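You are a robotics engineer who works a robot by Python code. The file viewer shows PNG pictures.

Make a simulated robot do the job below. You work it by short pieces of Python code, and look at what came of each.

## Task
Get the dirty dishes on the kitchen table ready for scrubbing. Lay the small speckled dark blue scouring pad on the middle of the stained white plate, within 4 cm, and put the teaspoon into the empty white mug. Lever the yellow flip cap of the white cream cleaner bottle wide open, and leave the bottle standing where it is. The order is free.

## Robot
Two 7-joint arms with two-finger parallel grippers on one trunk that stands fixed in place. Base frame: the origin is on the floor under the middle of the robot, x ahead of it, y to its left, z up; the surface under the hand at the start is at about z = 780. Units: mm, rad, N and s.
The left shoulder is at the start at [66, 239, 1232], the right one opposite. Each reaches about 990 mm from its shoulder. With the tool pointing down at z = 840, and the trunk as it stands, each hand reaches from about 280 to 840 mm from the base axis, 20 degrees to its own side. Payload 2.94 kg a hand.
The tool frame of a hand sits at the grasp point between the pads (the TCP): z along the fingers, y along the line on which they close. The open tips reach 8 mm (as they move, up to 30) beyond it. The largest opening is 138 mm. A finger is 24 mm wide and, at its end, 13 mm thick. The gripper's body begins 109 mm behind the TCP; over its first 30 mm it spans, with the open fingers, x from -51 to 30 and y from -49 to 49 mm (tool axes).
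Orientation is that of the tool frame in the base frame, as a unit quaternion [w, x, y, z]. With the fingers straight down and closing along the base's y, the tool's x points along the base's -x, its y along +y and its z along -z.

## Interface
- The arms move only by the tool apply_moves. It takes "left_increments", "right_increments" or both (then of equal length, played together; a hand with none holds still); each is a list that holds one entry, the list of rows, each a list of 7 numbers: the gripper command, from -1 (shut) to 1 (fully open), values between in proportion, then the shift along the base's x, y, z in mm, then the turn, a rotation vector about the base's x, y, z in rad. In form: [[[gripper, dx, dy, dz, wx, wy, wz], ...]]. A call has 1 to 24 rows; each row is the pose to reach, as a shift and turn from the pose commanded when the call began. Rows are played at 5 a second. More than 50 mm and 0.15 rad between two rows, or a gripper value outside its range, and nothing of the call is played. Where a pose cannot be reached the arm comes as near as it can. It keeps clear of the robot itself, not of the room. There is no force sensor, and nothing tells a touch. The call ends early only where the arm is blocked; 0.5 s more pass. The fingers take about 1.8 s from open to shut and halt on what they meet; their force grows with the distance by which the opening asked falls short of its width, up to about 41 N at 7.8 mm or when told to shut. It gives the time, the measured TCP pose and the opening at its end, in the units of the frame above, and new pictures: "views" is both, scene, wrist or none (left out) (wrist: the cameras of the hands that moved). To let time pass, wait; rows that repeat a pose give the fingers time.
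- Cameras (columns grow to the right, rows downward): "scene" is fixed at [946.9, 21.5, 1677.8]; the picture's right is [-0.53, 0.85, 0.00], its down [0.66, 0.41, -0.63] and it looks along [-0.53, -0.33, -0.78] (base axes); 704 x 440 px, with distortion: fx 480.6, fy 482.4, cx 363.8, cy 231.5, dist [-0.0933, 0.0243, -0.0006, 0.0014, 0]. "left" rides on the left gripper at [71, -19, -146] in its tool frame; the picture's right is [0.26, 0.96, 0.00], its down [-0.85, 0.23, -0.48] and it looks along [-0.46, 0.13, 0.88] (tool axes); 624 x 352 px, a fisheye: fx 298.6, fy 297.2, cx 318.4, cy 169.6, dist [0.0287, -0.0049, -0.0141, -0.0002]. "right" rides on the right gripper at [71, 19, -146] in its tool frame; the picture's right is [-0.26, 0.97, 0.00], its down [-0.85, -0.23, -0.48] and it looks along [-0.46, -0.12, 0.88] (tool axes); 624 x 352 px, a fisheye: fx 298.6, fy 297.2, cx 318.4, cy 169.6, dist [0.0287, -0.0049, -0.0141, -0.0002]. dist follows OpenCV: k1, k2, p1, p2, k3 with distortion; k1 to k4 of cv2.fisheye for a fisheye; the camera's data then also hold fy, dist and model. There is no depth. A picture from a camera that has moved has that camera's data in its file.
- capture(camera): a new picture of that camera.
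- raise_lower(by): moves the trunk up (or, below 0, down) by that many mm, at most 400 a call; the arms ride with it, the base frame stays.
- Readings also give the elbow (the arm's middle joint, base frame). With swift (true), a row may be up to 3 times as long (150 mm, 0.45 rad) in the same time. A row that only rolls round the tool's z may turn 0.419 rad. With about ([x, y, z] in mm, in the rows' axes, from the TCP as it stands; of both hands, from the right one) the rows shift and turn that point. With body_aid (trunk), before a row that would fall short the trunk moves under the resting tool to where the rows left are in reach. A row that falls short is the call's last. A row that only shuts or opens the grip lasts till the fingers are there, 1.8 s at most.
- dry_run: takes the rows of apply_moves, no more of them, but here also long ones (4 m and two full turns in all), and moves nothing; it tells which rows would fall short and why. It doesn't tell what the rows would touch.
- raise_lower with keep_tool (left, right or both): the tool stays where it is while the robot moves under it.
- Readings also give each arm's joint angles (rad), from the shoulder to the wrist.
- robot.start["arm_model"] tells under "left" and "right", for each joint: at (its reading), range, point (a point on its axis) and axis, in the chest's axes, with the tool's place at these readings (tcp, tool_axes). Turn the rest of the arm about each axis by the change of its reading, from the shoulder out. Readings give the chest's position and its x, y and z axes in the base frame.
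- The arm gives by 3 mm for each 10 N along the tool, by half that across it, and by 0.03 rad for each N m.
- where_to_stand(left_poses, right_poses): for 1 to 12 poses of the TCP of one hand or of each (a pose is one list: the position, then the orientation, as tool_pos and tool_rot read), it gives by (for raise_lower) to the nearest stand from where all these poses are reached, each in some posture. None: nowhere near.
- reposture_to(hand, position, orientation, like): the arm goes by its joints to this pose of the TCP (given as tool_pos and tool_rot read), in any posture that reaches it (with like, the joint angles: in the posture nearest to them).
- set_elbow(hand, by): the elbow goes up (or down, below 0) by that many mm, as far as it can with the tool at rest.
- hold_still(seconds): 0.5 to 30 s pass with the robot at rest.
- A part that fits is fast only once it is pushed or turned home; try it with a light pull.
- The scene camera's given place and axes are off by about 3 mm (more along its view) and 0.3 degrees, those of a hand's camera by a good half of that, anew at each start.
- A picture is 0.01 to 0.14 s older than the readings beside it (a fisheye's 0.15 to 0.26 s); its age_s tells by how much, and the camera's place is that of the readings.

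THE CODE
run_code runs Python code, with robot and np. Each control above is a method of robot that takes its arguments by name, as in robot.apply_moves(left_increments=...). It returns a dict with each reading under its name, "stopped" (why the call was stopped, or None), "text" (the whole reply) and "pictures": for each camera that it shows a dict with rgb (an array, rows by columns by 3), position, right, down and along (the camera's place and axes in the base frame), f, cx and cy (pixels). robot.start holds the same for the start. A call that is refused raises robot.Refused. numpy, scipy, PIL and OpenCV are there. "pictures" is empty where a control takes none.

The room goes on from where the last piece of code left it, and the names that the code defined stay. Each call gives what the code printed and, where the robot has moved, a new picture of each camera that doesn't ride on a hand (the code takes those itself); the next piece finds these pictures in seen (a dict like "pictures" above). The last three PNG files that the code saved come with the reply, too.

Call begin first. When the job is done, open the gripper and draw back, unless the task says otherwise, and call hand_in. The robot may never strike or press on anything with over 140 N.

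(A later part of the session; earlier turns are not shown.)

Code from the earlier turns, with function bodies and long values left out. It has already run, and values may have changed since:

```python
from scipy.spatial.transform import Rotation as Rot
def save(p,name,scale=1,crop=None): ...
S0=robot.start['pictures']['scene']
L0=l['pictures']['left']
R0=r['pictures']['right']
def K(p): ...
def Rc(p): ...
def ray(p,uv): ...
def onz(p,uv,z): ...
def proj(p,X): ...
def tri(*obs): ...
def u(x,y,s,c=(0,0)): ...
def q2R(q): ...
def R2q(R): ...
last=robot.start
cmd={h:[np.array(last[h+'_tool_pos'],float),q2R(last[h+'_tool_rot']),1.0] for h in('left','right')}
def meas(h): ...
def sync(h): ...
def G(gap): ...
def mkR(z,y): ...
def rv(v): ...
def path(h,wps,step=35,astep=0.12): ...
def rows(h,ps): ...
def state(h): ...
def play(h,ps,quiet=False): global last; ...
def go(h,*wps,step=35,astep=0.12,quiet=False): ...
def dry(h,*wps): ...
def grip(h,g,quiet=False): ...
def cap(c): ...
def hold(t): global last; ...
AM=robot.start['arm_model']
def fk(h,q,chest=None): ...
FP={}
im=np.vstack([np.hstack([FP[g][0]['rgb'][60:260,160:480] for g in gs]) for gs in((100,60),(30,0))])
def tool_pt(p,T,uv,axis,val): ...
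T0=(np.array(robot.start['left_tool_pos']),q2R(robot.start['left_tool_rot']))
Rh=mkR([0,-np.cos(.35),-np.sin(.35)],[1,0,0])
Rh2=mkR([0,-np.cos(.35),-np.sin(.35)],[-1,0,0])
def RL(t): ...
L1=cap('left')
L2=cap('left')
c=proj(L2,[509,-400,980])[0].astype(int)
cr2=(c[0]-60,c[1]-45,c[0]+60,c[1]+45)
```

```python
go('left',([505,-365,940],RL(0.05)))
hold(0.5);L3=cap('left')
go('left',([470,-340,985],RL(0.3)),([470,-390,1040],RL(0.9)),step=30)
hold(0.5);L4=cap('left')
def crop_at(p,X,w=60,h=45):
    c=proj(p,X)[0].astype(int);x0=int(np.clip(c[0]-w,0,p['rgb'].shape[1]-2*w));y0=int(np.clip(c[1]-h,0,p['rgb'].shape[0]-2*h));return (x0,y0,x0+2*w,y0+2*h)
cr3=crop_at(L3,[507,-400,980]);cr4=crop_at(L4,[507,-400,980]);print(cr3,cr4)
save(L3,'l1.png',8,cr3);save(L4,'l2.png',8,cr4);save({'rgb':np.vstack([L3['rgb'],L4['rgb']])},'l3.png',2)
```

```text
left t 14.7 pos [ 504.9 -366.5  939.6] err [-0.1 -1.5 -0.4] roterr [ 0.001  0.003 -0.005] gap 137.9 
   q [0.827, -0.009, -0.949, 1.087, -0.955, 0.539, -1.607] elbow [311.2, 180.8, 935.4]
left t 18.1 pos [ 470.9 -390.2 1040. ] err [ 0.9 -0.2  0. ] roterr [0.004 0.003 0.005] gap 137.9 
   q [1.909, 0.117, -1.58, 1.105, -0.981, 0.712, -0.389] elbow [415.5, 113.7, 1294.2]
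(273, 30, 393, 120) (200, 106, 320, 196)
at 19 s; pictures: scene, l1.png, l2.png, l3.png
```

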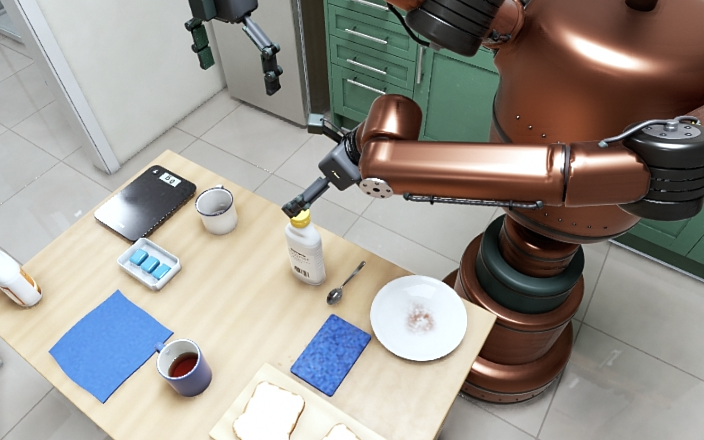

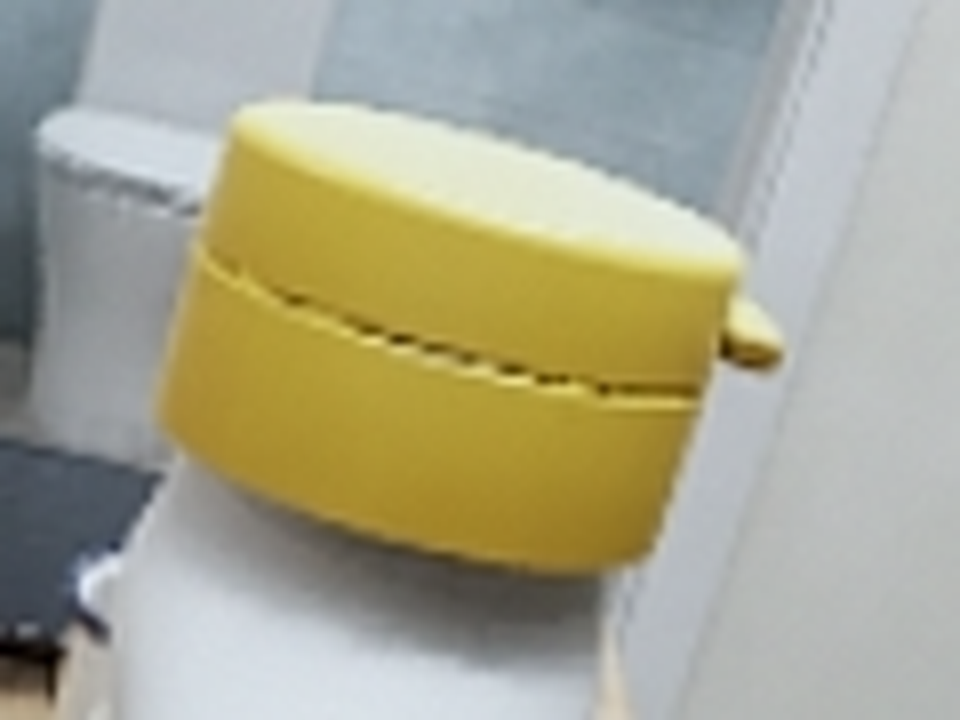

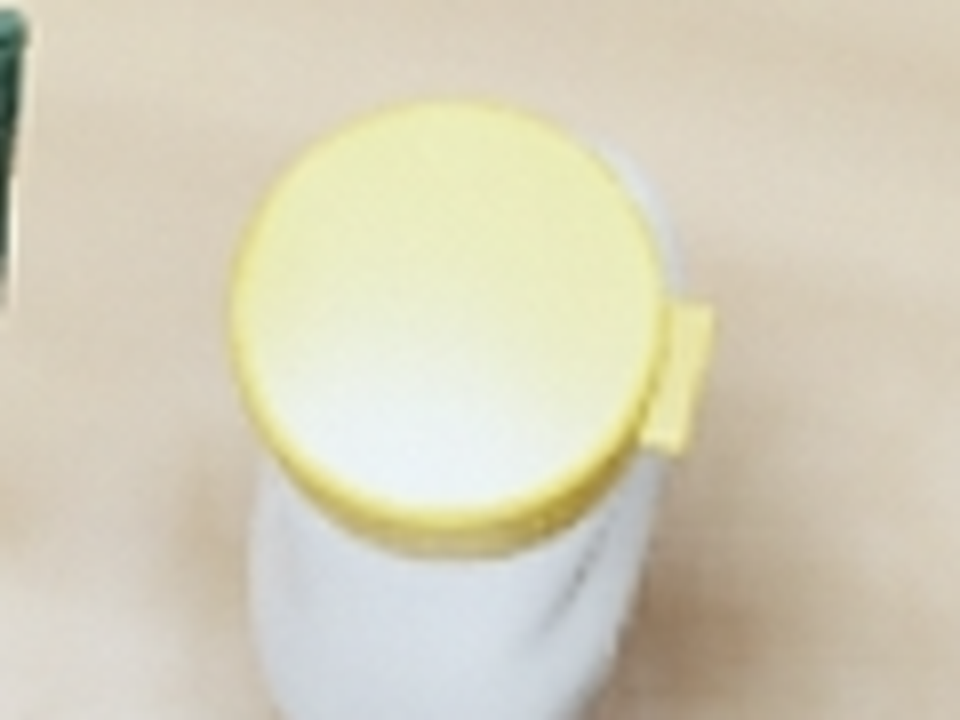

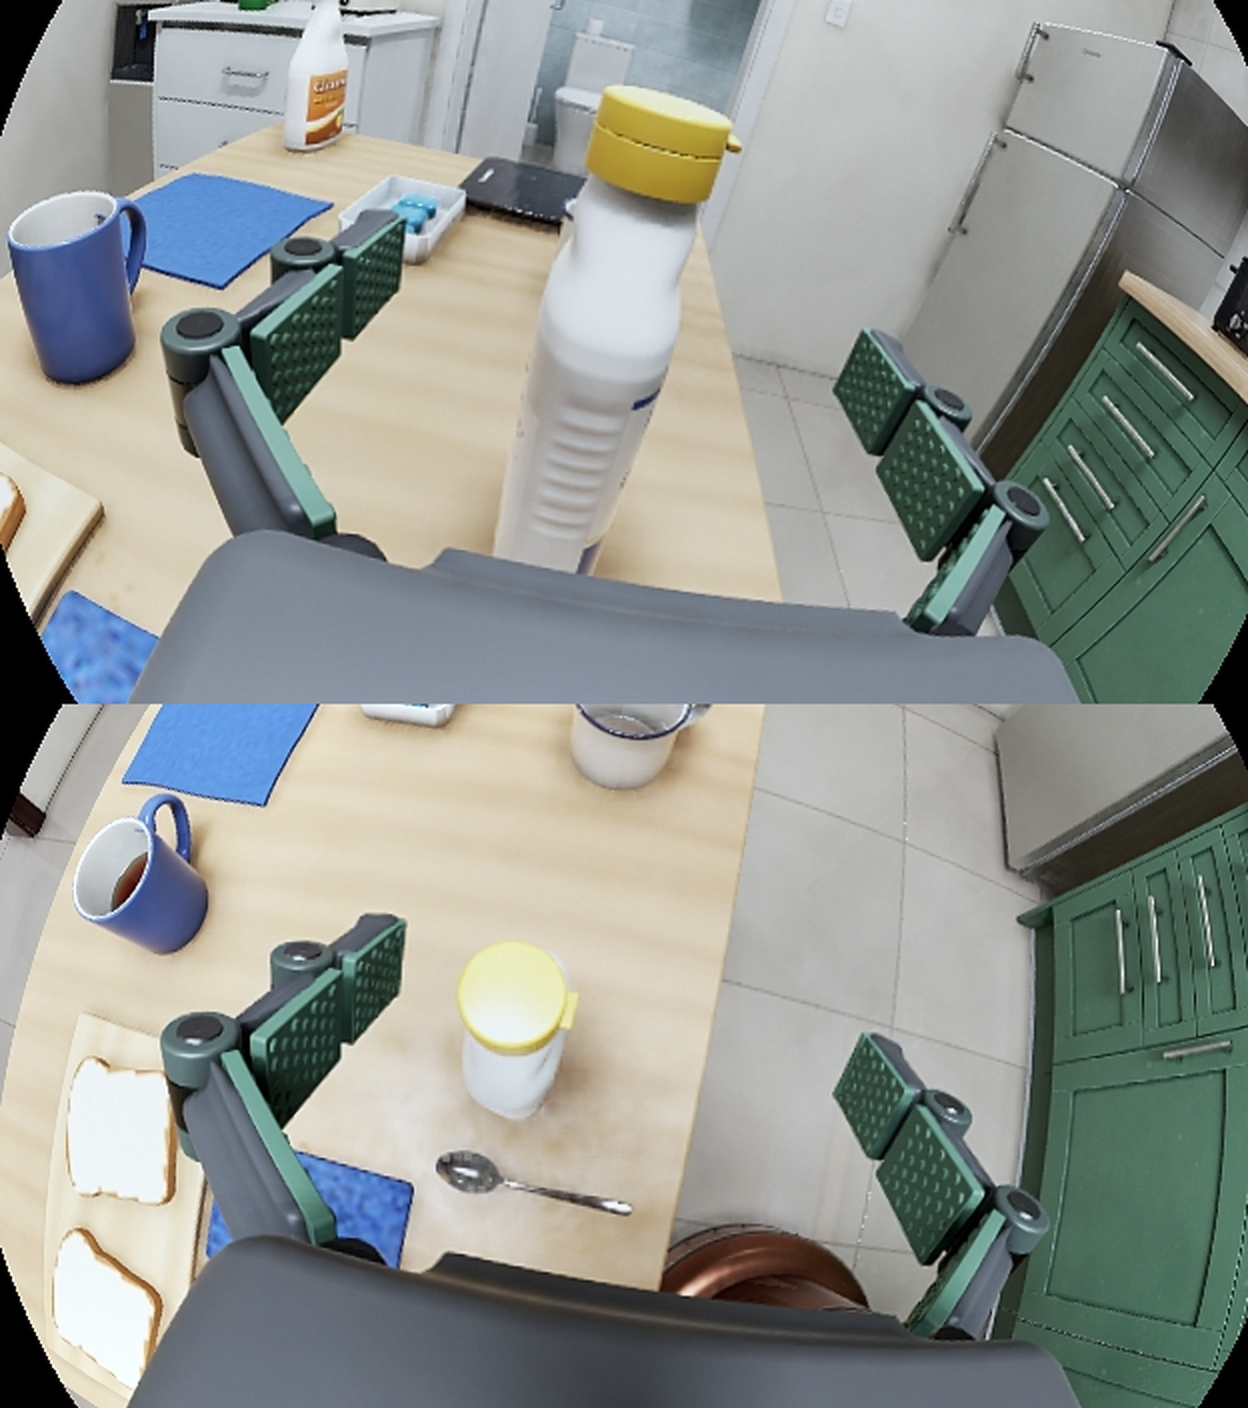

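```python
print('tab near top',tri((L3,u(783,347,8,cr3)),(L4,u(684,452,8,cr4))))
print('tab far top',tri((L3,u(745,297,8,cr3)),(L4,u(714,308,8,cr4))))
print('cap centre',tri((L3,u(490,187,8,cr3)),(L4,u(447,306,8,cr4)),(L2,u(495,235,8,cr2))))
print('cap centre2',tri((L4,u(447,306,8,cr4)),(S0,u(274,181,8,(265,190))),(L0,u(168,596,8,(70,10))),(R0,u(527,720,8,(360,0)))))
for a in((230,310),(447,99),(664,300),(447,520)): print(onz(L4,u(*a,8,cr4),993))
for a in((714,308),(684,452),(640,442),(668,304)): print('tab',onz(L4,u(*a,8,cr4),987))
def onplane(p,uv,n,X):
    o,d=ray(p,uv);n=np.array(n,float);return (o+d*((np.array(X)-o)@n)/(d@n)).round(1)
for nm,a in dict(topL=(232,125),splitL=(198,252),botL=(157,425),topR=(742,262),splitR=(703,392),botR=(653,555),tabroot=(722,352),tabtip=(783,352),tabunder=(765,369)).items(): print(nm,onplane(L3,u(*a,8,cr3),[0,1,0],[0,-400 if 'tab' not in nm else -393,0]))
for a in((590,180),(566,240),(548,285),(532,350),(516,430),(497,540),(698,205),(688,250),(682,295),(676,350),(655,410),(630,480),(600,550)): print(a,onplane(L3,u(*a,2),[0,1,0],[0,-385,0]))
print('spoon end',tri((L1,u(707,422,2)),(L4,u(634,1209-704,2)),(L0,u(384,47,2))))
print('spoon tip',tri((L1,u(507,367,2)),(L4,u(436,1163-704,2)),(L0,u(361,173,2))))
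print('spoon neck',tri((L1,u(580,383,2)),(L4,u(504,1181-704,2)),(L0,u(903,445,8,(70,10)))))
print('pad c1',tri((L1,u(481,387,2)),(L4,u(414,1183-704,2)),(L0,u(377,187,2))))
print('pad c2',tri((L1,u(443,536,2)),(L0,u(460,204,2))))
```

```text
tab near top (array([ 487.5, -395.1,  988.9]), [0.0, 0.0])
tab far top (array([ 488.4, -408.6,  989.5]), [0.3, 0.3])
cap centre (array([ 511.3, -402. ,  993.1]), [0.7, 0.3, 1.0])
cap centre2 (array([ 509.8, -400.3,  994.2]), [1.7, 2.5, 0.5, 1.0])
[ 529.547 -397.062  993.   ]
[ 516.019 -420.587  993.   ]
[ 492.565 -407.278  993.   ]
[ 506.201 -383.595  993.   ]
tab [ 488.033 -409.185  987.   ]
tab [ 487.543 -395.518  987.   ]
tab [ 491.601 -395.448  987.   ]
tab [ 492.185 -408.507  987.   ]
topL [ 529.8 -400.   993. ]
splitL [ 529.9 -400.   983.1]
botL [ 529.6 -400.   969.4]
topR [ 491.4 -400.   993.3]
splitR [ 491.1 -400.   983. ]
botR [ 490.7 -400.   969.6]
tabroot [ 492.  -393.   987.6]
tabtip [ 487.8 -393.   988.9]
tabunder [ 488.7 -393.   987.3]
(590, 180) [ 526.9 -385.   970. ]
(566, 240) [ 529.4 -385.   950.6]
(548, 285) [ 531.6 -385.   934.9]
(532, 350) [ 532.2 -385.   910.6]
(516, 430) [ 532.2 -385.   875.5]
(497, 540) [ 531.7 -385.   811. ]
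(698, 205) [ 495.9 -385.   971. ]
(688, 250) [ 494.5 -385.   957. ]
(682, 295) [ 491.8 -385.   942.4]
(676, 350) [ 487.8 -385.   923.1]
(655, 410) [ 487.5 -385.   898. ]
(630, 480) [ 487.  -385.   863.3]
(600, 550) [ 488.4 -385.   818.7]
spoon end (array([ 413.7, -318.6,  779.1]), [0.5, 1.4, 1.1])
spoon tip (array([ 553.1, -320.6,  787.2]), [0.4, 0.5, 0.9])
spoon neck (array([ 504.8, -320. ,  790.3]), [0.4, 0.4, 0.6])
pad c1 (array([ 566. , -302.6,  783.7]), [0.8, 0.0, 0.8])
pad c2 (array([ 564.4, -204.5,  783.8]), [0.4, 0.4])
at 19 s; pictures: none, as the robot has not moved
```

```python
def RR(t,yaw=0): return rv([0,0,yaw])@mkR([np.cos(t),0,-np.sin(t)],[0,1,0])
go('left',([490,-310,1030],RL(0.6)),([507.5,-300,960],RL(0.35),G(100)),([507.5,-394,918],RL(0.35)),step=25)
hold(0.5);L5=cap('left');save(L5,'l1.png',2)
for t in (0.5,0.7):
    dry('right',([430,-480,1100],RR(1.0)),([430,-402,1000],RR(t)),([462,-402,985],RR(t)),([520,-402,1030],RR(t)))
print(last['text'])
```

```text
left t 21.6 pos [ 505.5 -393.2  919. ] err [-2.   0.8  1. ] roterr [ 0.001  0.003 -0.   ] gap 100.1 
   q [1.143, 0.059, -1.246, 1.049, -1.021, 0.408, -1.175] elbow [381.2, 175.6, 1025.1]
right hand would fall short: row 2, 3, 4, 5, 6 (row 2: joint 4 at its end (1 is at the shoulder); short by 7.0 mm and 0.035 rad; another posture of the arm reaches the last pose; with body_aid the robot looks for a place from which the rows are in reach)
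right hand would fall short: row 2, 3, 4, 5 (row 2: joint 4 at its end (1 is at the shoulder); short by 7.0 mm and 0.035 rad; another posture of the arm reaches the last pose; with body_aid the robot looks for a place from which the rows are in reach)
time: 22.1
left_tool_pos: [505.3, -393.2, 919.1]
left_tool_rot: [0.406, 0.58, -0.578, 0.406]
left_finger_gap: 100.1
left_joint angles: [1.145, 0.059, -1.248, 1.051, -1.023, 0.407, -1.173]
left_elbow: [381.2, 175.6, 1025.1]
right_tool_pos: [465.2, -533.7, 1222.0]
right_tool_rot: [0.0, 0.0, 1.0, -0.001]
right_finger_gap: 137.9
right_joint angles: [2.129, 0.239, 1.63, 1.777, 1.068, 1.749, 1.491]
right_elbow: [397.0, -187.5, 1403.1]
trunk travel left (down, up): [-375.0, 359.0]
chest position: [26.0, -0.4, 1204.6]
chest axes: [[0.9976, 0.0, -0.0696], [0.0, 1.0, 0.0003], [0.0696, -0.0003, 0.9976]]
at 22 s; pictures: scene, l1.png
```

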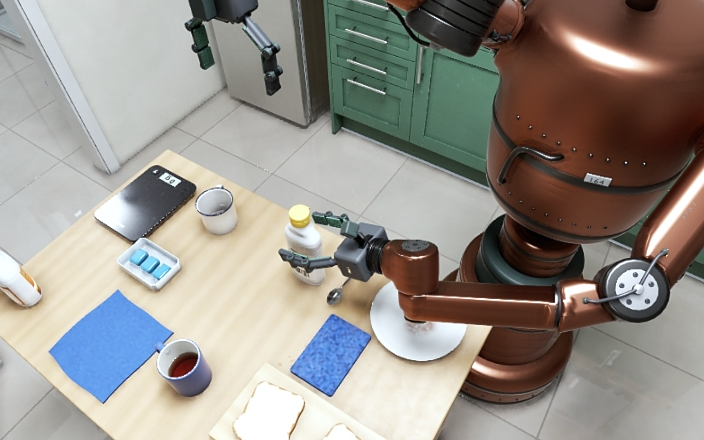

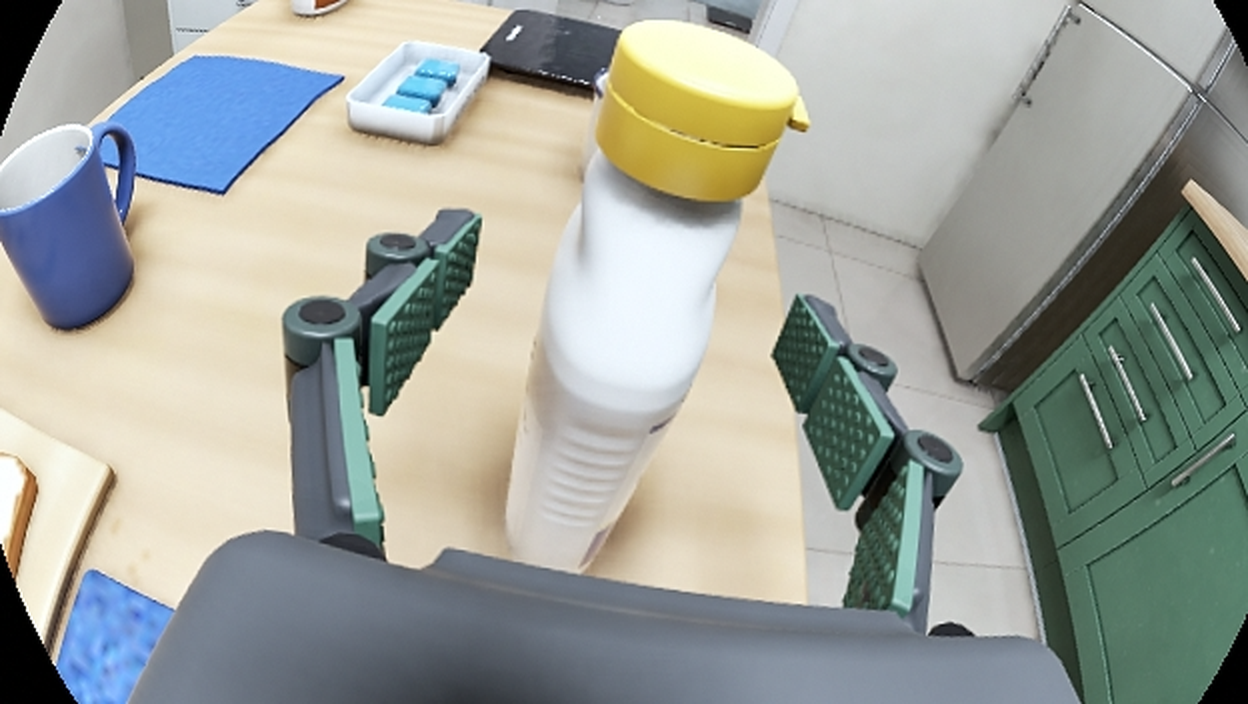

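```python
q=np.array(last['right_joint angles'])
for q4 in(0.04,0.5,1,2,2.3,2.51):
    q[3]=q4;P,_=fk('right',q);print(q4,np.linalg.norm(P[5]-P[1]).round(0))
def pose(p,R): return [float(a) for a in list(p)+list(R2q(R))]
for t in(0.5,0.7):
    r=robot.where_to_stand(left_poses=[pose([507.5,-394,918],RL(.35))],right_poses=[pose([430,-402,1000],RR(t)),pose([462,-402,985],RR(t)),pose([520,-402,1040],RR(t))]);print(r['text'])
for yaw in (0.3,0.5):
  for t in (0.5,):
    dry('right',([450,-540,1120],RR(1.0,yaw)),([435,-430,1000],RR(t,yaw)),([462,-412,985],RR(t,yaw)),([520,-412,1030],RR(t,yaw)))
```

```text
0.04 725.0
0.5 731.0
1 693.0
2 495.0
2.3 409.0
2.51 343.0
by: 0.0
by: -200.0
right hand would fall short: row 4, 5, 6 (row 4: joint 1, 4 at its end (1 is at the shoulder); short by 38.0 mm and 0.122 rad; another posture of the arm reaches the last pose; with body_aid the robot looks for a place from which the rows are in reach)
every row is in reach
at 22 s; pictures: scene
```

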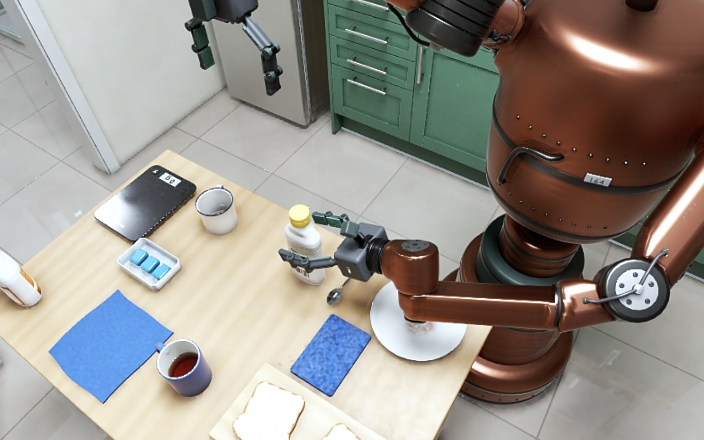

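```python
last=robot.raise_lower(by=150,keep_tool='left');print(last['text']);sync('right');sync('left')
for yaw in (0.03,0.2):
  for t in (0.35,0.5):
    dry('right',([450,-540,1150],RR(1.0,yaw)),([445,-410,1000],RR(t,yaw)),([465,-402,980],RR(t,yaw)),([520,-402,1030],RR(t,yaw)))
```

```text
time: 24.9
left_tool_pos: [506.9, -393.0, 918.4]
left_tool_rot: [0.406, 0.58, -0.579, 0.404]
left_finger_gap: 100.1
left_joint angles: [0.881, -0.243, -1.075, 0.464, -0.82, 0.627, -1.848]
left_elbow: [285.0, 91.9, 1117.1]
right_tool_pos: [462.9, -533.4, 1371.1]
right_tool_rot: [0.0, 0.0, 1.0, -0.001]
right_finger_gap: 137.9
right_joint angles: [1.834, 0.229, 1.398, 1.728, 1.253, 2.011, 1.436]
right_elbow: [410.7, -212.4, 1472.5]
trunk travel left (down, up): [-525.0, 209.0]
chest position: [5.2, 0.3, 1353.0]
chest axes: [[0.9999, 0.0, -0.0145], [0.0, 1.0, 0.0004], [0.0145, -0.0004, 0.9999]]
right hand would fall short: row 4, 5, 6 (row 4: joint 3, 5 at its end (1 is at the shoulder); short by 82.0 mm and 0.262 rad; another posture of the arm reaches the last pose; with body_aid the robot looks for a place from which the rows are in reach)
right hand would fall short: row 4, 5, 6 (row 4: joint 3, 5 at its end (1 is at the shoulder); short by 66.0 mm and 0.157 rad; another posture of the arm reaches the last pose; with body_aid the robot looks for a place from which the rows are in reach)
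right hand would fall short: row 4, 5, 6 (row 4: joint 3, 6 at its end (1 is at the shoulder); short by 75.0 mm and 0.244 rad; another posture of the arm reaches the last pose; with body_aid the robot looks for a place from which the rows are in reach)
right hand would fall short: row 4, 5, 6 (row 4: joint 3, 6 at its end (1 is at the shoulder); short by 47.0 mm and 0.122 rad; another posture of the arm reaches the last pose; with body_aid the robot looks for a place from which the rows are in reach)
at 25 s; pictures: scene
```

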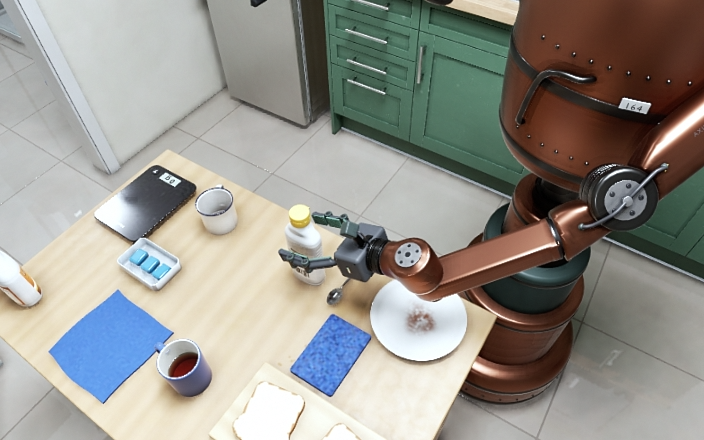

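```python
from scipy.optimize import least_squares
def ik(h,p,R,q0,w=0.02):
    lo,hi=np.array(AM[h]['range']).T
    def f(q):
        P,T=fk(h,q); return np.r_[(P[-1]-p)/100,Rot.from_matrix(T@R.T).as_rotvec()*2,w*0.1*(q-q0)]
    s=least_squares(f,np.clip(q0,lo+.06,hi-.06),bounds=(lo+.05,hi-.05),max_nfev=60)
    P,T=fk(h,s.x);return s.x,np.linalg.norm(s.fun[:6])*100,P
def iks(h,p,R,n=25,seed=0):
    lo,hi=np.array(AM[h]['range']).T;rng=np.random.default_rng(seed);out=[]
    for i in range(n):
        q,e,P=ik(h,np.array(p,float),R,rng.uniform(lo,hi))
        if e<1: out.append((min((q-lo).min(),(hi-q).min()),q,P))
    out.sort(key=lambda a:-a[0])
    for m,q,P in out: print(round(m,2),q.round(2),'elbow',P[3].round(0),'wrist',P[5].round(0))
    return out
o=iks('right',[465,-402,982],RR(0.5,0.03),30)
```

```text
0.38 [ 0.94  1.58 -2.07  2.13 -0.87 -0.94  2.49] elbow [ 143. -608. 1375.] wrist [ 240. -409. 1105.]
0.37 [ 0.1   1.53 -1.09  2.14 -0.79 -0.76  2.18] elbow [  56. -621. 1313.] wrist [ 240. -409. 1105.]
0.36 [-0.32  1.25 -0.53  2.15 -0.58 -0.61  1.69] elbow [ -30. -597. 1224.] wrist [ 240. -409. 1105.]
0.3 [-0.43  0.91 -0.28  2.21 -0.23 -0.59  1.04] elbow [ -89. -532. 1133.] wrist [ 240. -409. 1105.]
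0.25 [-0.17 -0.15  0.73  2.13 -2.35  1.14  2.27] elbow [ -20. -212.  981.] wrist [ 240. -409. 1105.]
0.21 [-0.42  0.88  0.11  2.16 -2.65  0.59 -2.71] elbow [ -86. -535. 1135.] wrist [ 240. -409. 1105.]
0.19 [-0.38  0.28  0.07  2.32  0.31 -0.86  0.02] elbow [ -97. -349. 1011.] wrist [ 240. -409. 1105.]
0.19 [ 1.19  1.52 -2.38  2.12 -0.88 -1.02  2.58] elbow [ 175. -596. 1392.] wrist [ 240. -409. 1105.]
0.18 [-0.34  0.13  0.16  2.33  0.37 -0.95 -0.16] elbow [ -80. -300.  995.] wrist [ 240. -409. 1105.]
0.17 [-0.38  0.37  0.36  2.12 -2.36  0.79  2.83] elbow [-100. -390. 1027.] wrist [ 240. -409. 1105.]
0.16 [ 1.46 -0.11  2.4   2.26 -0.07 -1.84 -2.08] elbow [ 392. -136. 1269.] wrist [ 240. -409. 1105.]
0.15 [-0.1  -0.25  0.84  2.13 -2.37  1.22  2.17] elbow [   7. -179.  984.] wrist [ 240. -409. 1105.]
0.14 [-0.42  0.96  0.07  2.18 -2.72  0.58 -2.57] elbow [ -77. -551. 1154.] wrist [ 240. -409. 1105.]
0.14 [-0.43  0.79  0.15  2.15 -2.57  0.61 -2.86] elbow [ -94. -513. 1113.] wrist [ 240. -409. 1105.]
0.12 [-0.39  0.42  0.33  2.12 -2.37  0.76  2.88] elbow [-102. -404. 1034.] wrist [ 240. -409. 1105.]
0.12 [ 1.48  1.4  -2.45  2.36  2.62  1.16 -0.77] elbow [ 233. -565. 1425.] wrist [ 240. -409. 1105.]
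0.05 [ 0.01 -0.35  0.99  2.14 -2.4   1.31  2.05] elbow [  42. -144.  992.] wrist [ 240. -409. 1105.]
0.05 [-0.4   1.04  0.02  2.19 -2.81  0.58 -2.41] elbow [ -65. -569. 1176.] wrist [ 240. -409. 1105.]
0.05 [ 2.84  2.47  2.52  2.03 -0.81 -0.57  1.94] elbow [ -12. -587. 1268.] wrist [ 240. -409. 1105.]
0.05 [-0.43  0.74  0.18  2.14 -2.53  0.62 -2.95] elbow [ -98. -499. 1100.] wrist [ 240. -409. 1105.]
0.05 [-0.43  0.74  0.18  2.14 -2.53  0.62 -2.95] elbow [ -98. -499. 1100.] wrist [ 240. -409. 1105.]
0.05 [-0.02 -0.35  0.62  2.36  0.44 -1.31 -0.74] elbow [  39. -137.  994.] wrist [ 240. -409. 1105.]
at 25 s; pictures: none, as the robot has not moved
```

```python
print('cabinet foot',onz(S0,(420,165),0),onz(S0,(335,133),0),'fridge',onz(S0,(305,127),0),'wall',onz(S0,(110,173),0),onz(S0,(225,88),0))
FL=rv([0,0,np.pi])
def RT(t,yaw=0.035): return RR(t,yaw)@FL
qg=np.array([0.1,1.53,-1.09,2.14,-0.79,-0.76,2.18-np.pi])
q1,e,P=ik('right',np.array([465,-402,982.]),RT(.5),qg);print(q1,e)
q2,e,P=ik('right',np.array([520,-620,1200.]),RT(.5),q1);print(q2,e,P[3])
q0=np.array(last['right_joint angles'])
for s in np.linspace(0,1,11):
    P,T=fk('right',q0+(q2-q0)*s);print(P[3].round(0),P[5].round(0),P[7].round(0))
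```

```text
cabinet foot [-704.837 -679.703   -0.   ] [ -681.868 -1182.514     0.   ] fridge [ -637.28  -1350.217     0.   ] wall [  175.059 -1995.05      0.   ] [ -679.829 -1982.095     0.   ]
[ 0.1    1.537 -1.088  2.138 -0.791 -0.753 -0.957] 5.764654002952415e-06
[-0.246  2.321 -0.575  1.722 -1.818 -0.456  0.86 ] 0.012399828818622439 [  84.46  -537.287 1584.508]
[ 409. -214. 1473.] [ 462. -533. 1630.] [ 462. -533. 1373.]
[ 413. -309. 1423.] [ 393. -612. 1613.] [ 264. -667. 1397.]
[ 388. -399. 1377.] [ 319. -650. 1620.] [  83. -674. 1522.]
[ 339. -477. 1342.] [ 266. -645. 1647.] [  23. -574. 1690.]
[ 274. -540. 1328.] [ 252. -609. 1674.] [ 116. -440. 1812.]
[ 203. -584. 1336.] [ 280. -559. 1678.] [ 306. -350. 1826.]
[ 138. -609. 1367.] [ 333. -517. 1642.] [ 497. -341. 1733.]
[  88. -615. 1415.] [ 382. -502. 1564.] [ 617. -400. 1585.]
[  60. -603. 1474.] [ 398. -521. 1462.] [ 651. -486. 1434.]
[  59. -576. 1534.] [ 366. -568. 1371.] [ 614. -563. 1304.]
[  84. -537. 1585.] [ 295. -628. 1323.] [ 520. -620. 1200.]
at 25 s; pictures: none, as the robot has not moved
```

```python
grip('right',-1)
pt=np.array([480,-520,1130.])
q2,e,P=ik('right',pt,RT(.7),q1,w=0.1);print(q2,e,P[3])
try:
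    last=robot.reposture_to(hand='right',position=list(map(float,pt)),orientation=list(map(float,R2q(RT(.7)))),like=list(map(float,q2)));print(last['text']);sync('right')
except robot.Refused as ex: print('refused',ex)
```

```text
right t 27.5 pos [ 463.  -533.5 1371.3] err [ 0.1 -0.1  0.2] roterr [ 0.002  0.002 -0.   ] gap 0.2 
   q [1.834, 0.23, 1.398, 1.723, 1.251, 2.012, 1.438] elbow [409.9, -217.1, 1474.0]
[ 0.505  2.1   -1.236  2.098 -0.748 -0.14  -0.558] 0.03375764538715008 [  20.041 -586.557 1516.576]
time: 37.2
left_tool_pos: [507.8, -393.5, 918.8]
left_tool_rot: [-0.406, -0.579, 0.58, -0.404]
left_finger_gap: 100.1
left_joint angles: [0.883, -0.248, -1.08, 0.452, -0.806, 0.628, -1.861]
left_elbow: [284.0, 90.0, 1121.2]
right_tool_pos: [480.0, -520.0, 1130.2]
right_tool_rot: [-0.008, 0.907, 0.018, 0.421]
right_finger_gap: 0.2
right_joint angles: [0.487, 2.098, -1.22, 2.094, -0.768, -0.14, -0.539]
right_elbow: [20.0, -586.9, 1519.5]
trunk travel left (down, up): [-525.0, 209.0]
chest position: [5.2, -0.6, 1355.3]
chest axes: [[0.9999, 0.0, -0.0139], [0.0, 1.0, 0.0006], [0.0139, -0.0006, 0.9999]]
at 37 s; pictures: scene
```

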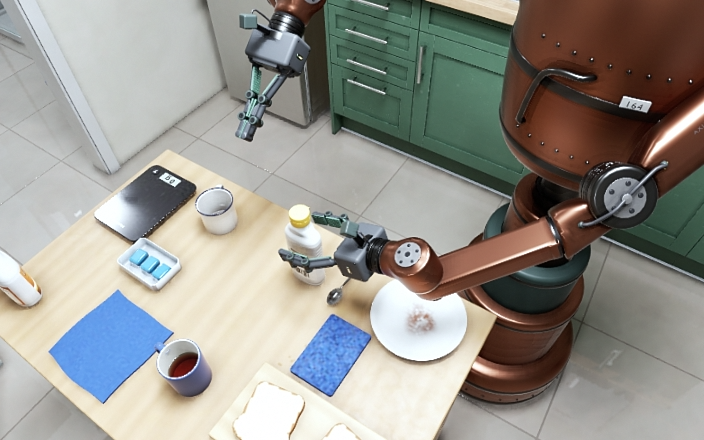

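```python
dry('right',([445,-480,1030],RT(.5)),([445,-403,1000],RT(.5)),([465,-402,985],RT(.5)),([520,-402,1035],RT(.5)))
go('left',([507.5,-394,921],RL(0.55),G(58)),astep=0.06)
grip('left',G(58));hold(0.5)
L6=cap('left');save(L6,'l1.png',2)
T=meas('left')
print(proj(L6,T[0]+T[1]@np.array([11,29-2.4,28.5]))*2,proj(L6,T[0]+T[1]@np.array([11,-29-2.4,28.5]))*2)
```

```text
every row is in reach
left t 38.7 pos [ 507.5 -395.5  921.9] err [ 0.  -1.5  0.9] roterr [ 0.003 -0.003  0.003] gap 57.6 
   q [1.025, -0.178, -1.285, 0.56, -0.962, 0.543, -1.44] elbow [319.6, 103.1, 1151.8]
left t 39.2 pos [ 507.7 -395.9  922.1] err [ 0.2 -1.9  1.1] roterr [ 0.003 -0.001  0.002] gap 57.6 
   q [1.028, -0.18, -1.285, 0.557, -0.96, 0.545, -1.438] elbow [317.5, 100.9, 1154.5]
[[730.025 269.933]] [[550.584 223.991]]
at 40 s; pictures: scene, l1.png
```

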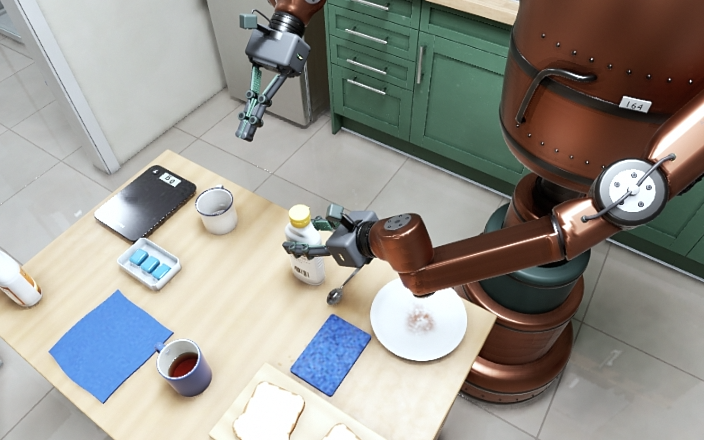

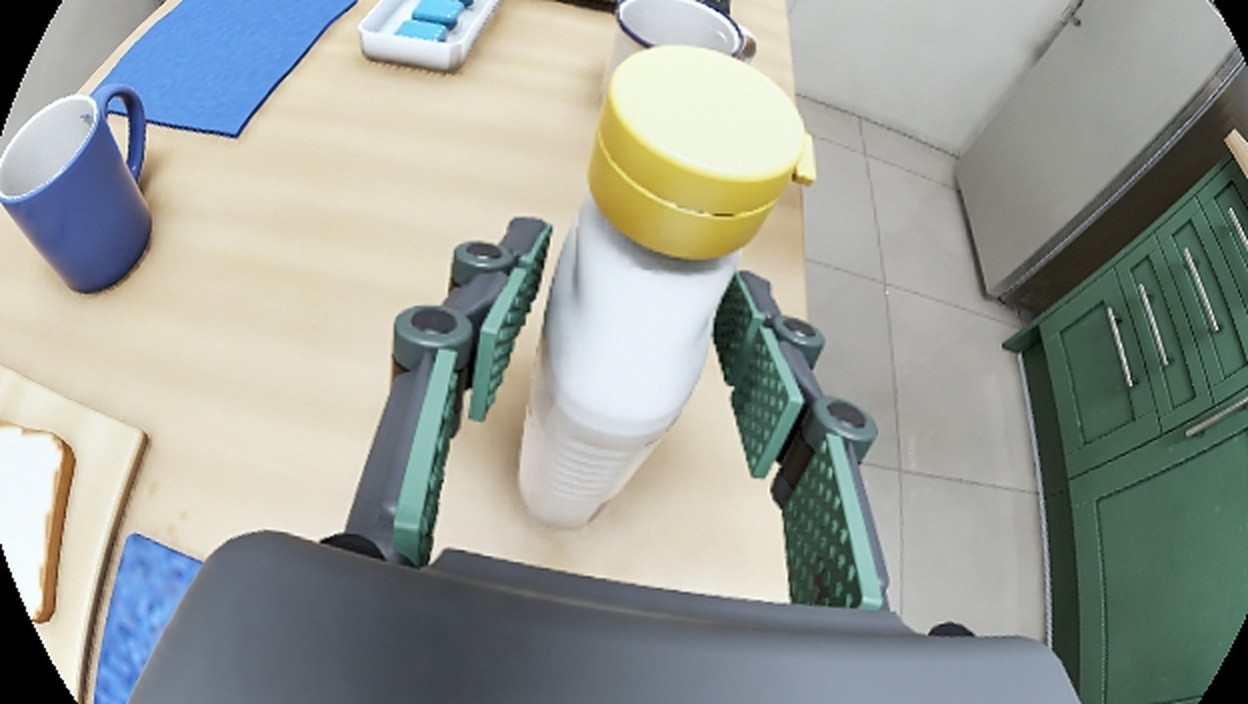

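```python
play('left',[(cmd['left'][0],cmd['left'][1],G(g)) for g in(54,50,46,42,39,39)])
hold(0.5);state('left');L7=cap('left')
go('right',([445,-480,1030],RT(.5)),([440,-404,998],RT(.5)),step=25)
hold(0.5);state('right');L8=cap('left');R1=cap('right')
save(L8,'l1.png',2);save(R1,'r1.png',2)
```

```text
left t 41.3 pos [ 507.8 -395.9  922.3] err [ 0.3 -1.9  1.3] roterr [0.004 0.002 0.004] gap 44.3 
   q [1.03, -0.18, -1.286, 0.553, -0.96, 0.546, -1.435] elbow [320.1, 99.2, 1153.9]
left t 41.8 pos [ 507.6 -396.   922.3] err [ 0.1 -2.   1.3] roterr [0.006 0.    0.003] gap 44.3 
   q [1.031, -0.18, -1.286, 0.555, -0.962, 0.546, -1.433] elbow [320.1, 99.2, 1153.9]
right t 44.2 pos [ 439.1 -405.8  997. ] err [-0.9 -1.8 -1. ] roterr [-0.001  0.002  0.002] gap 0.2 
   q [0.38, 1.655, -1.473, 2.208, -0.881, -0.853, -0.794] elbow [79.4, -621.8, 1363.7]
right t 44.7 pos [ 439.1 -405.6  996.8] err [-0.9 -1.6 -1.2] roterr [-0.001  0.002  0.002] gap 0.2 
   q [0.379, 1.656, -1.473, 2.208, -0.883, -0.852, -0.792] elbow [79.4, -621.8, 1363.7]
at 45 s; pictures: scene, l1.png, r1.png
```

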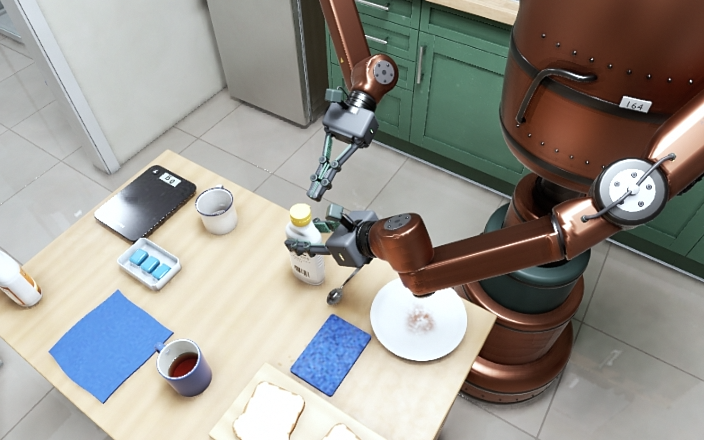

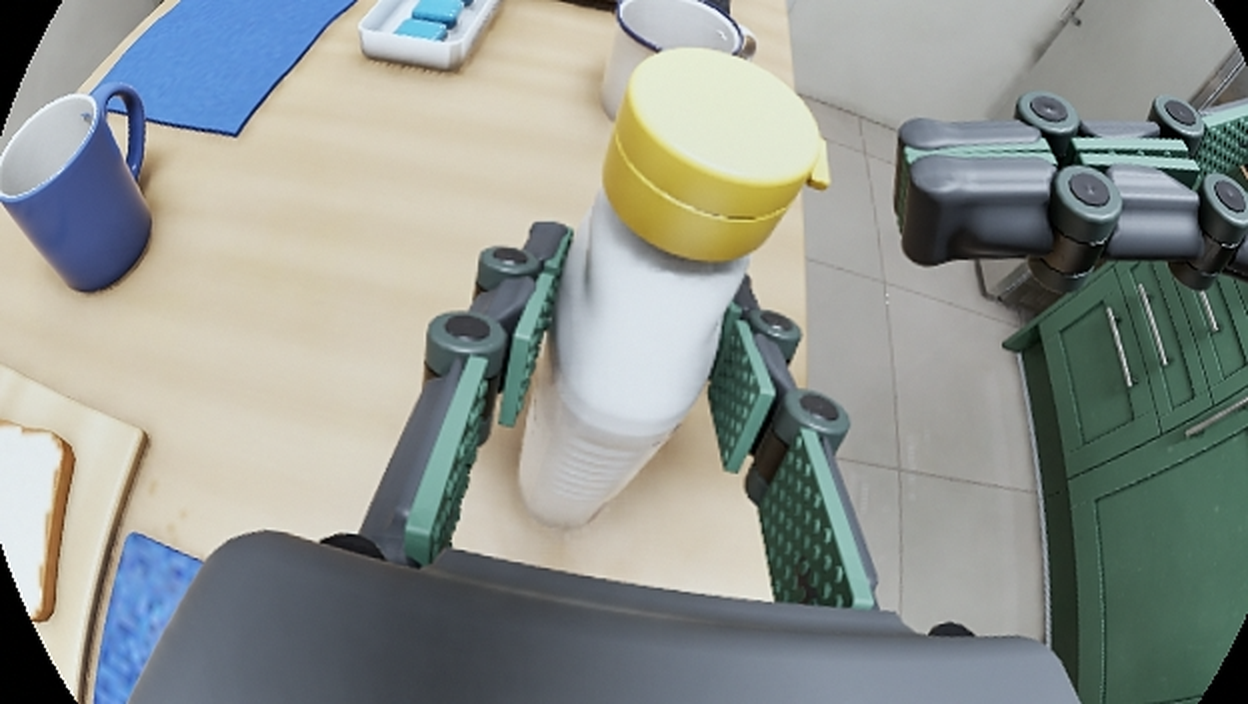

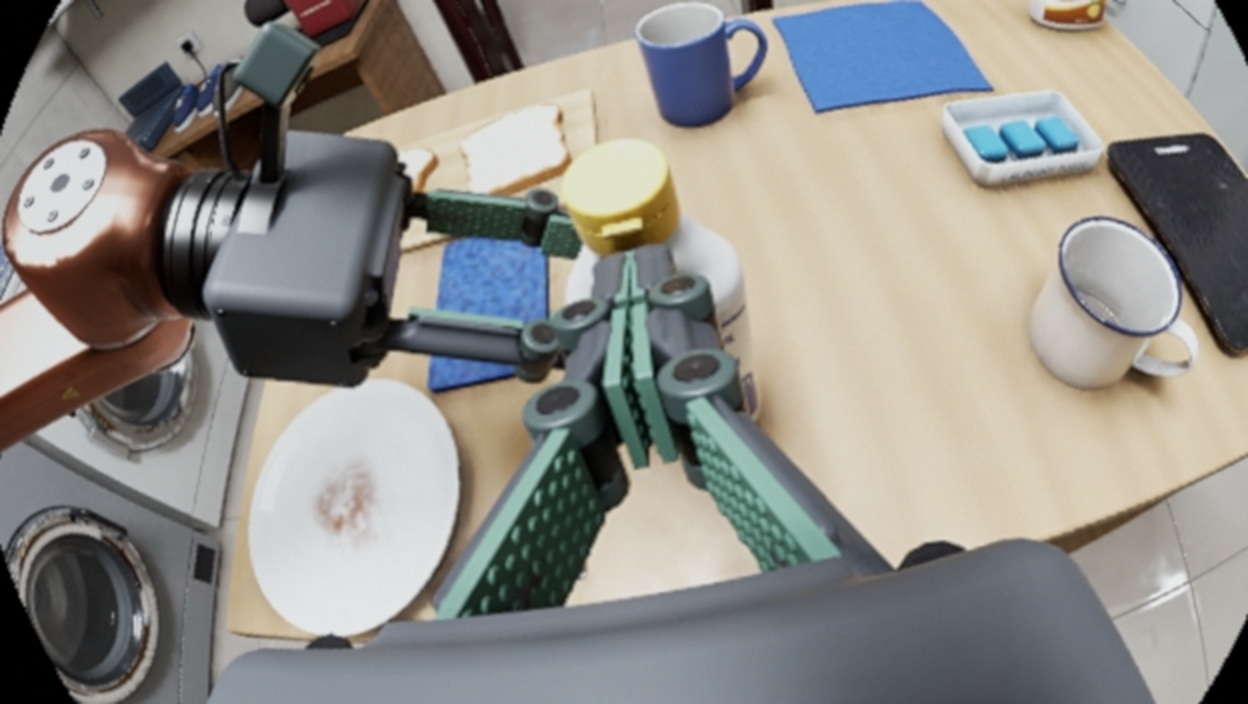

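```python
go('left',(cmd['left'][0]+[2.0,0,-0.5],))
go('right',([452,-402,993],))
hold(0.5);state('right');L8=cap('left');R1=cap('right')
crL=(360,40,500,145);crR=(265,65,365,165)
save(L8,'l1.png',8,crL);save(R1,'r1.png',8,crR)
```

```text
left t 45.3 pos [ 509.  -394.3  921.6] err [-0.5 -0.3  1.1] roterr [0.003 0.01  0.003] gap 44.3 
   q [1.03, -0.185, -1.279, 0.541, -0.951, 0.557, -1.445] elbow [316.7, 102.3, 1151.7]
right t 46.0 pos [ 450.2 -403.   993. ] err [-1.8 -1.   0. ] roterr [ 0.  0. -0.] gap 0.2 
   q [0.396, 1.625, -1.466, 2.185, -0.853, -0.843, -0.817] elbow [82.3, -621.6, 1353.4]
right t 46.5 pos [ 450.4 -403.1  993.2] err [-1.6 -1.1  0.2] roterr [-0.002  0.    -0.001] gap 0.2 
   q [0.396, 1.625, -1.466, 2.185, -0.853, -0.843, -0.817] elbow [82.3, -621.6, 1353.4]
at 47 s; pictures: scene, l1.png, r1.png
```

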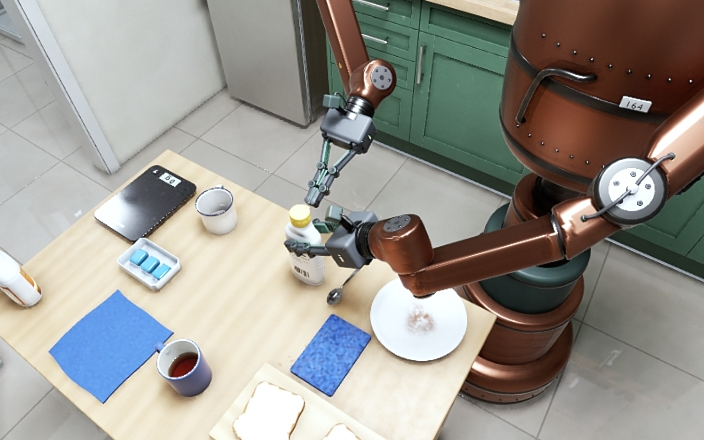

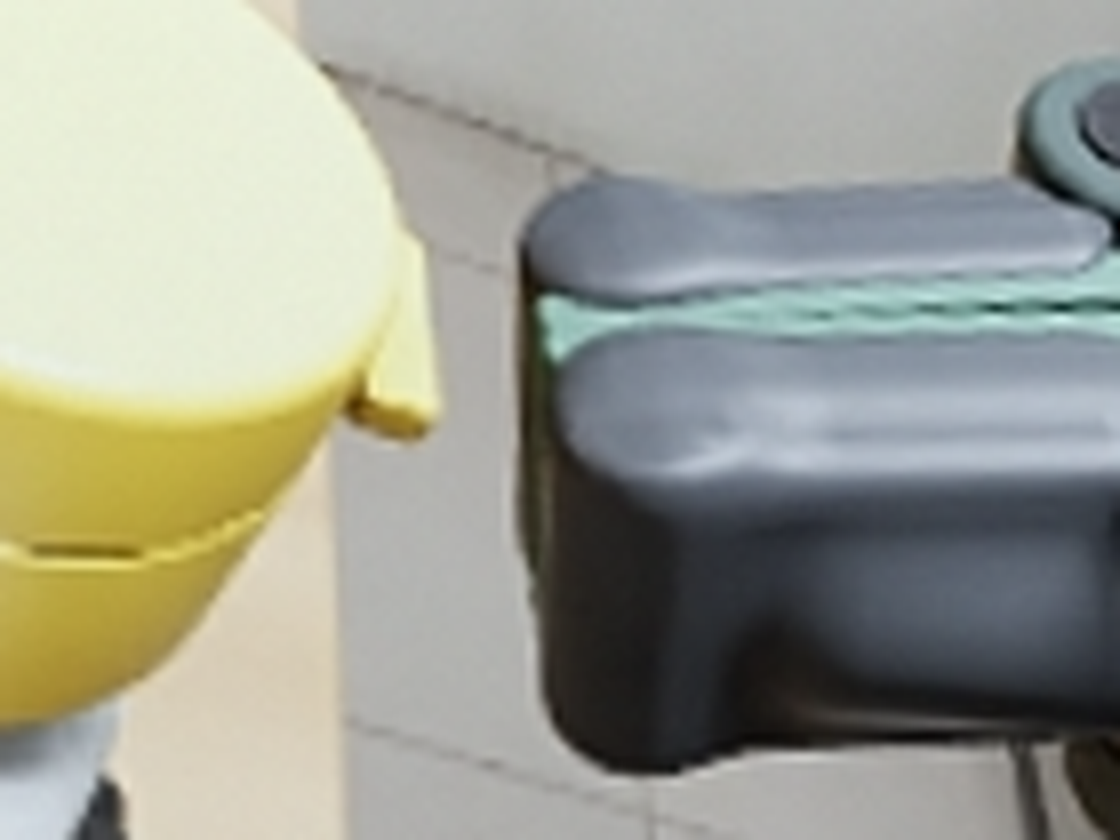

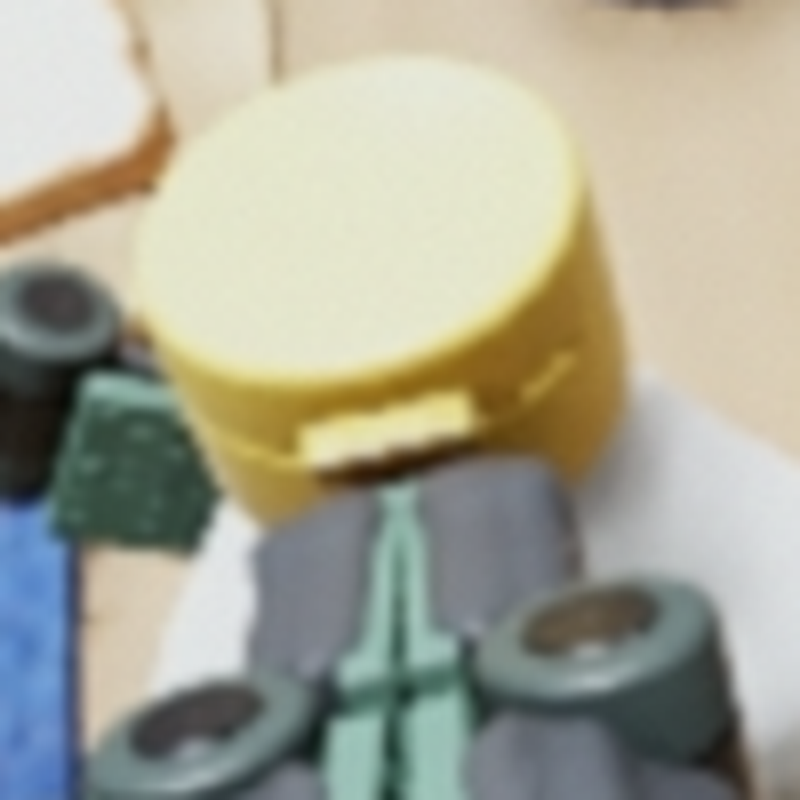

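```python
a=tri((L8,u(545,328,8,crL)),(R1,u(400,487,8,crR)));print('tip',a)
b1=tri((L8,u(438,412,8,crL)),(R1,u(307,463,8,crR)));b2=tri((L8,u(417,240,8,crL)),(R1,u(474,425,8,crR)));print(b1,b2)
T=meas('right');print(T[1].T@(a[0]-T[0]))
print('tab mid - tip',(b1[0]+b2[0])/2-a[0])
```

```text
tip (array([ 480.6, -402.8,  988.7]), [0.7, 0.7])
(array([ 486.7, -395.3,  987.1]), [0.6, 0.6]) (array([ 486.8, -408.8,  987. ]), [0.6, 0.6])
[10.533  0.719 28.652]
tab mid - tip [ 6.15  0.75 -1.65]
at 47 s; pictures: none, as the robot has not moved
```

```python
E=np.array([11,0,28.7])
def tipnow():
    p,R=meas('right');return (p+R@E).round(1)
def tipwp(X,t): 
    R=RT(t);return (np.array(X,float)-R@E,R)
print(tipnow(),cmd['right'][0]+cmd['right'][1]@E)
go('right',tipwp([481,-401.5,979],0.35),astep=0.05,step=8);print(tipnow())
go('right',tipwp([489,-401.5,979],0.35),step=3);hold(0.5);print(tipnow())
def look(crL=(330,10,500,145),crR=(255,50,375,170)):
    global Lc,Rcam
    Lc=cap('left');Rcam=cap('right');save(Lc,'l1.png',6,crL);save(Rcam,'r1.png',6,crR)
look()
```

```text
[ 480.8 -402.1  989.1] [ 482.442 -400.934  988.894]
right t 47.9 pos [ 449.1 -402.7  979.4] err [-1.2 -0.1  0.9] roterr [ 0.002 -0.002 -0.007] gap 0.2 
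   q [0.36, 1.532, -1.497, 2.07, -1.068, -0.984, -0.675] elbow [88.2, -615.9, 1319.7]
[ 479.8 -401.8  979.9]
right t 48.8 pos [ 457.3 -403.3  979.3] err [-1.  -0.7  0.8] roterr [ 0.005 -0.    -0.007] gap 0.2 
   q [0.368, 1.524, -1.489, 2.059, -1.054, -0.97, -0.679] elbow [90.1, -618.7, 1315.2]
[ 487.9 -402.4  979.7]
at 49 s; pictures: scene, l1.png, r1.png
```

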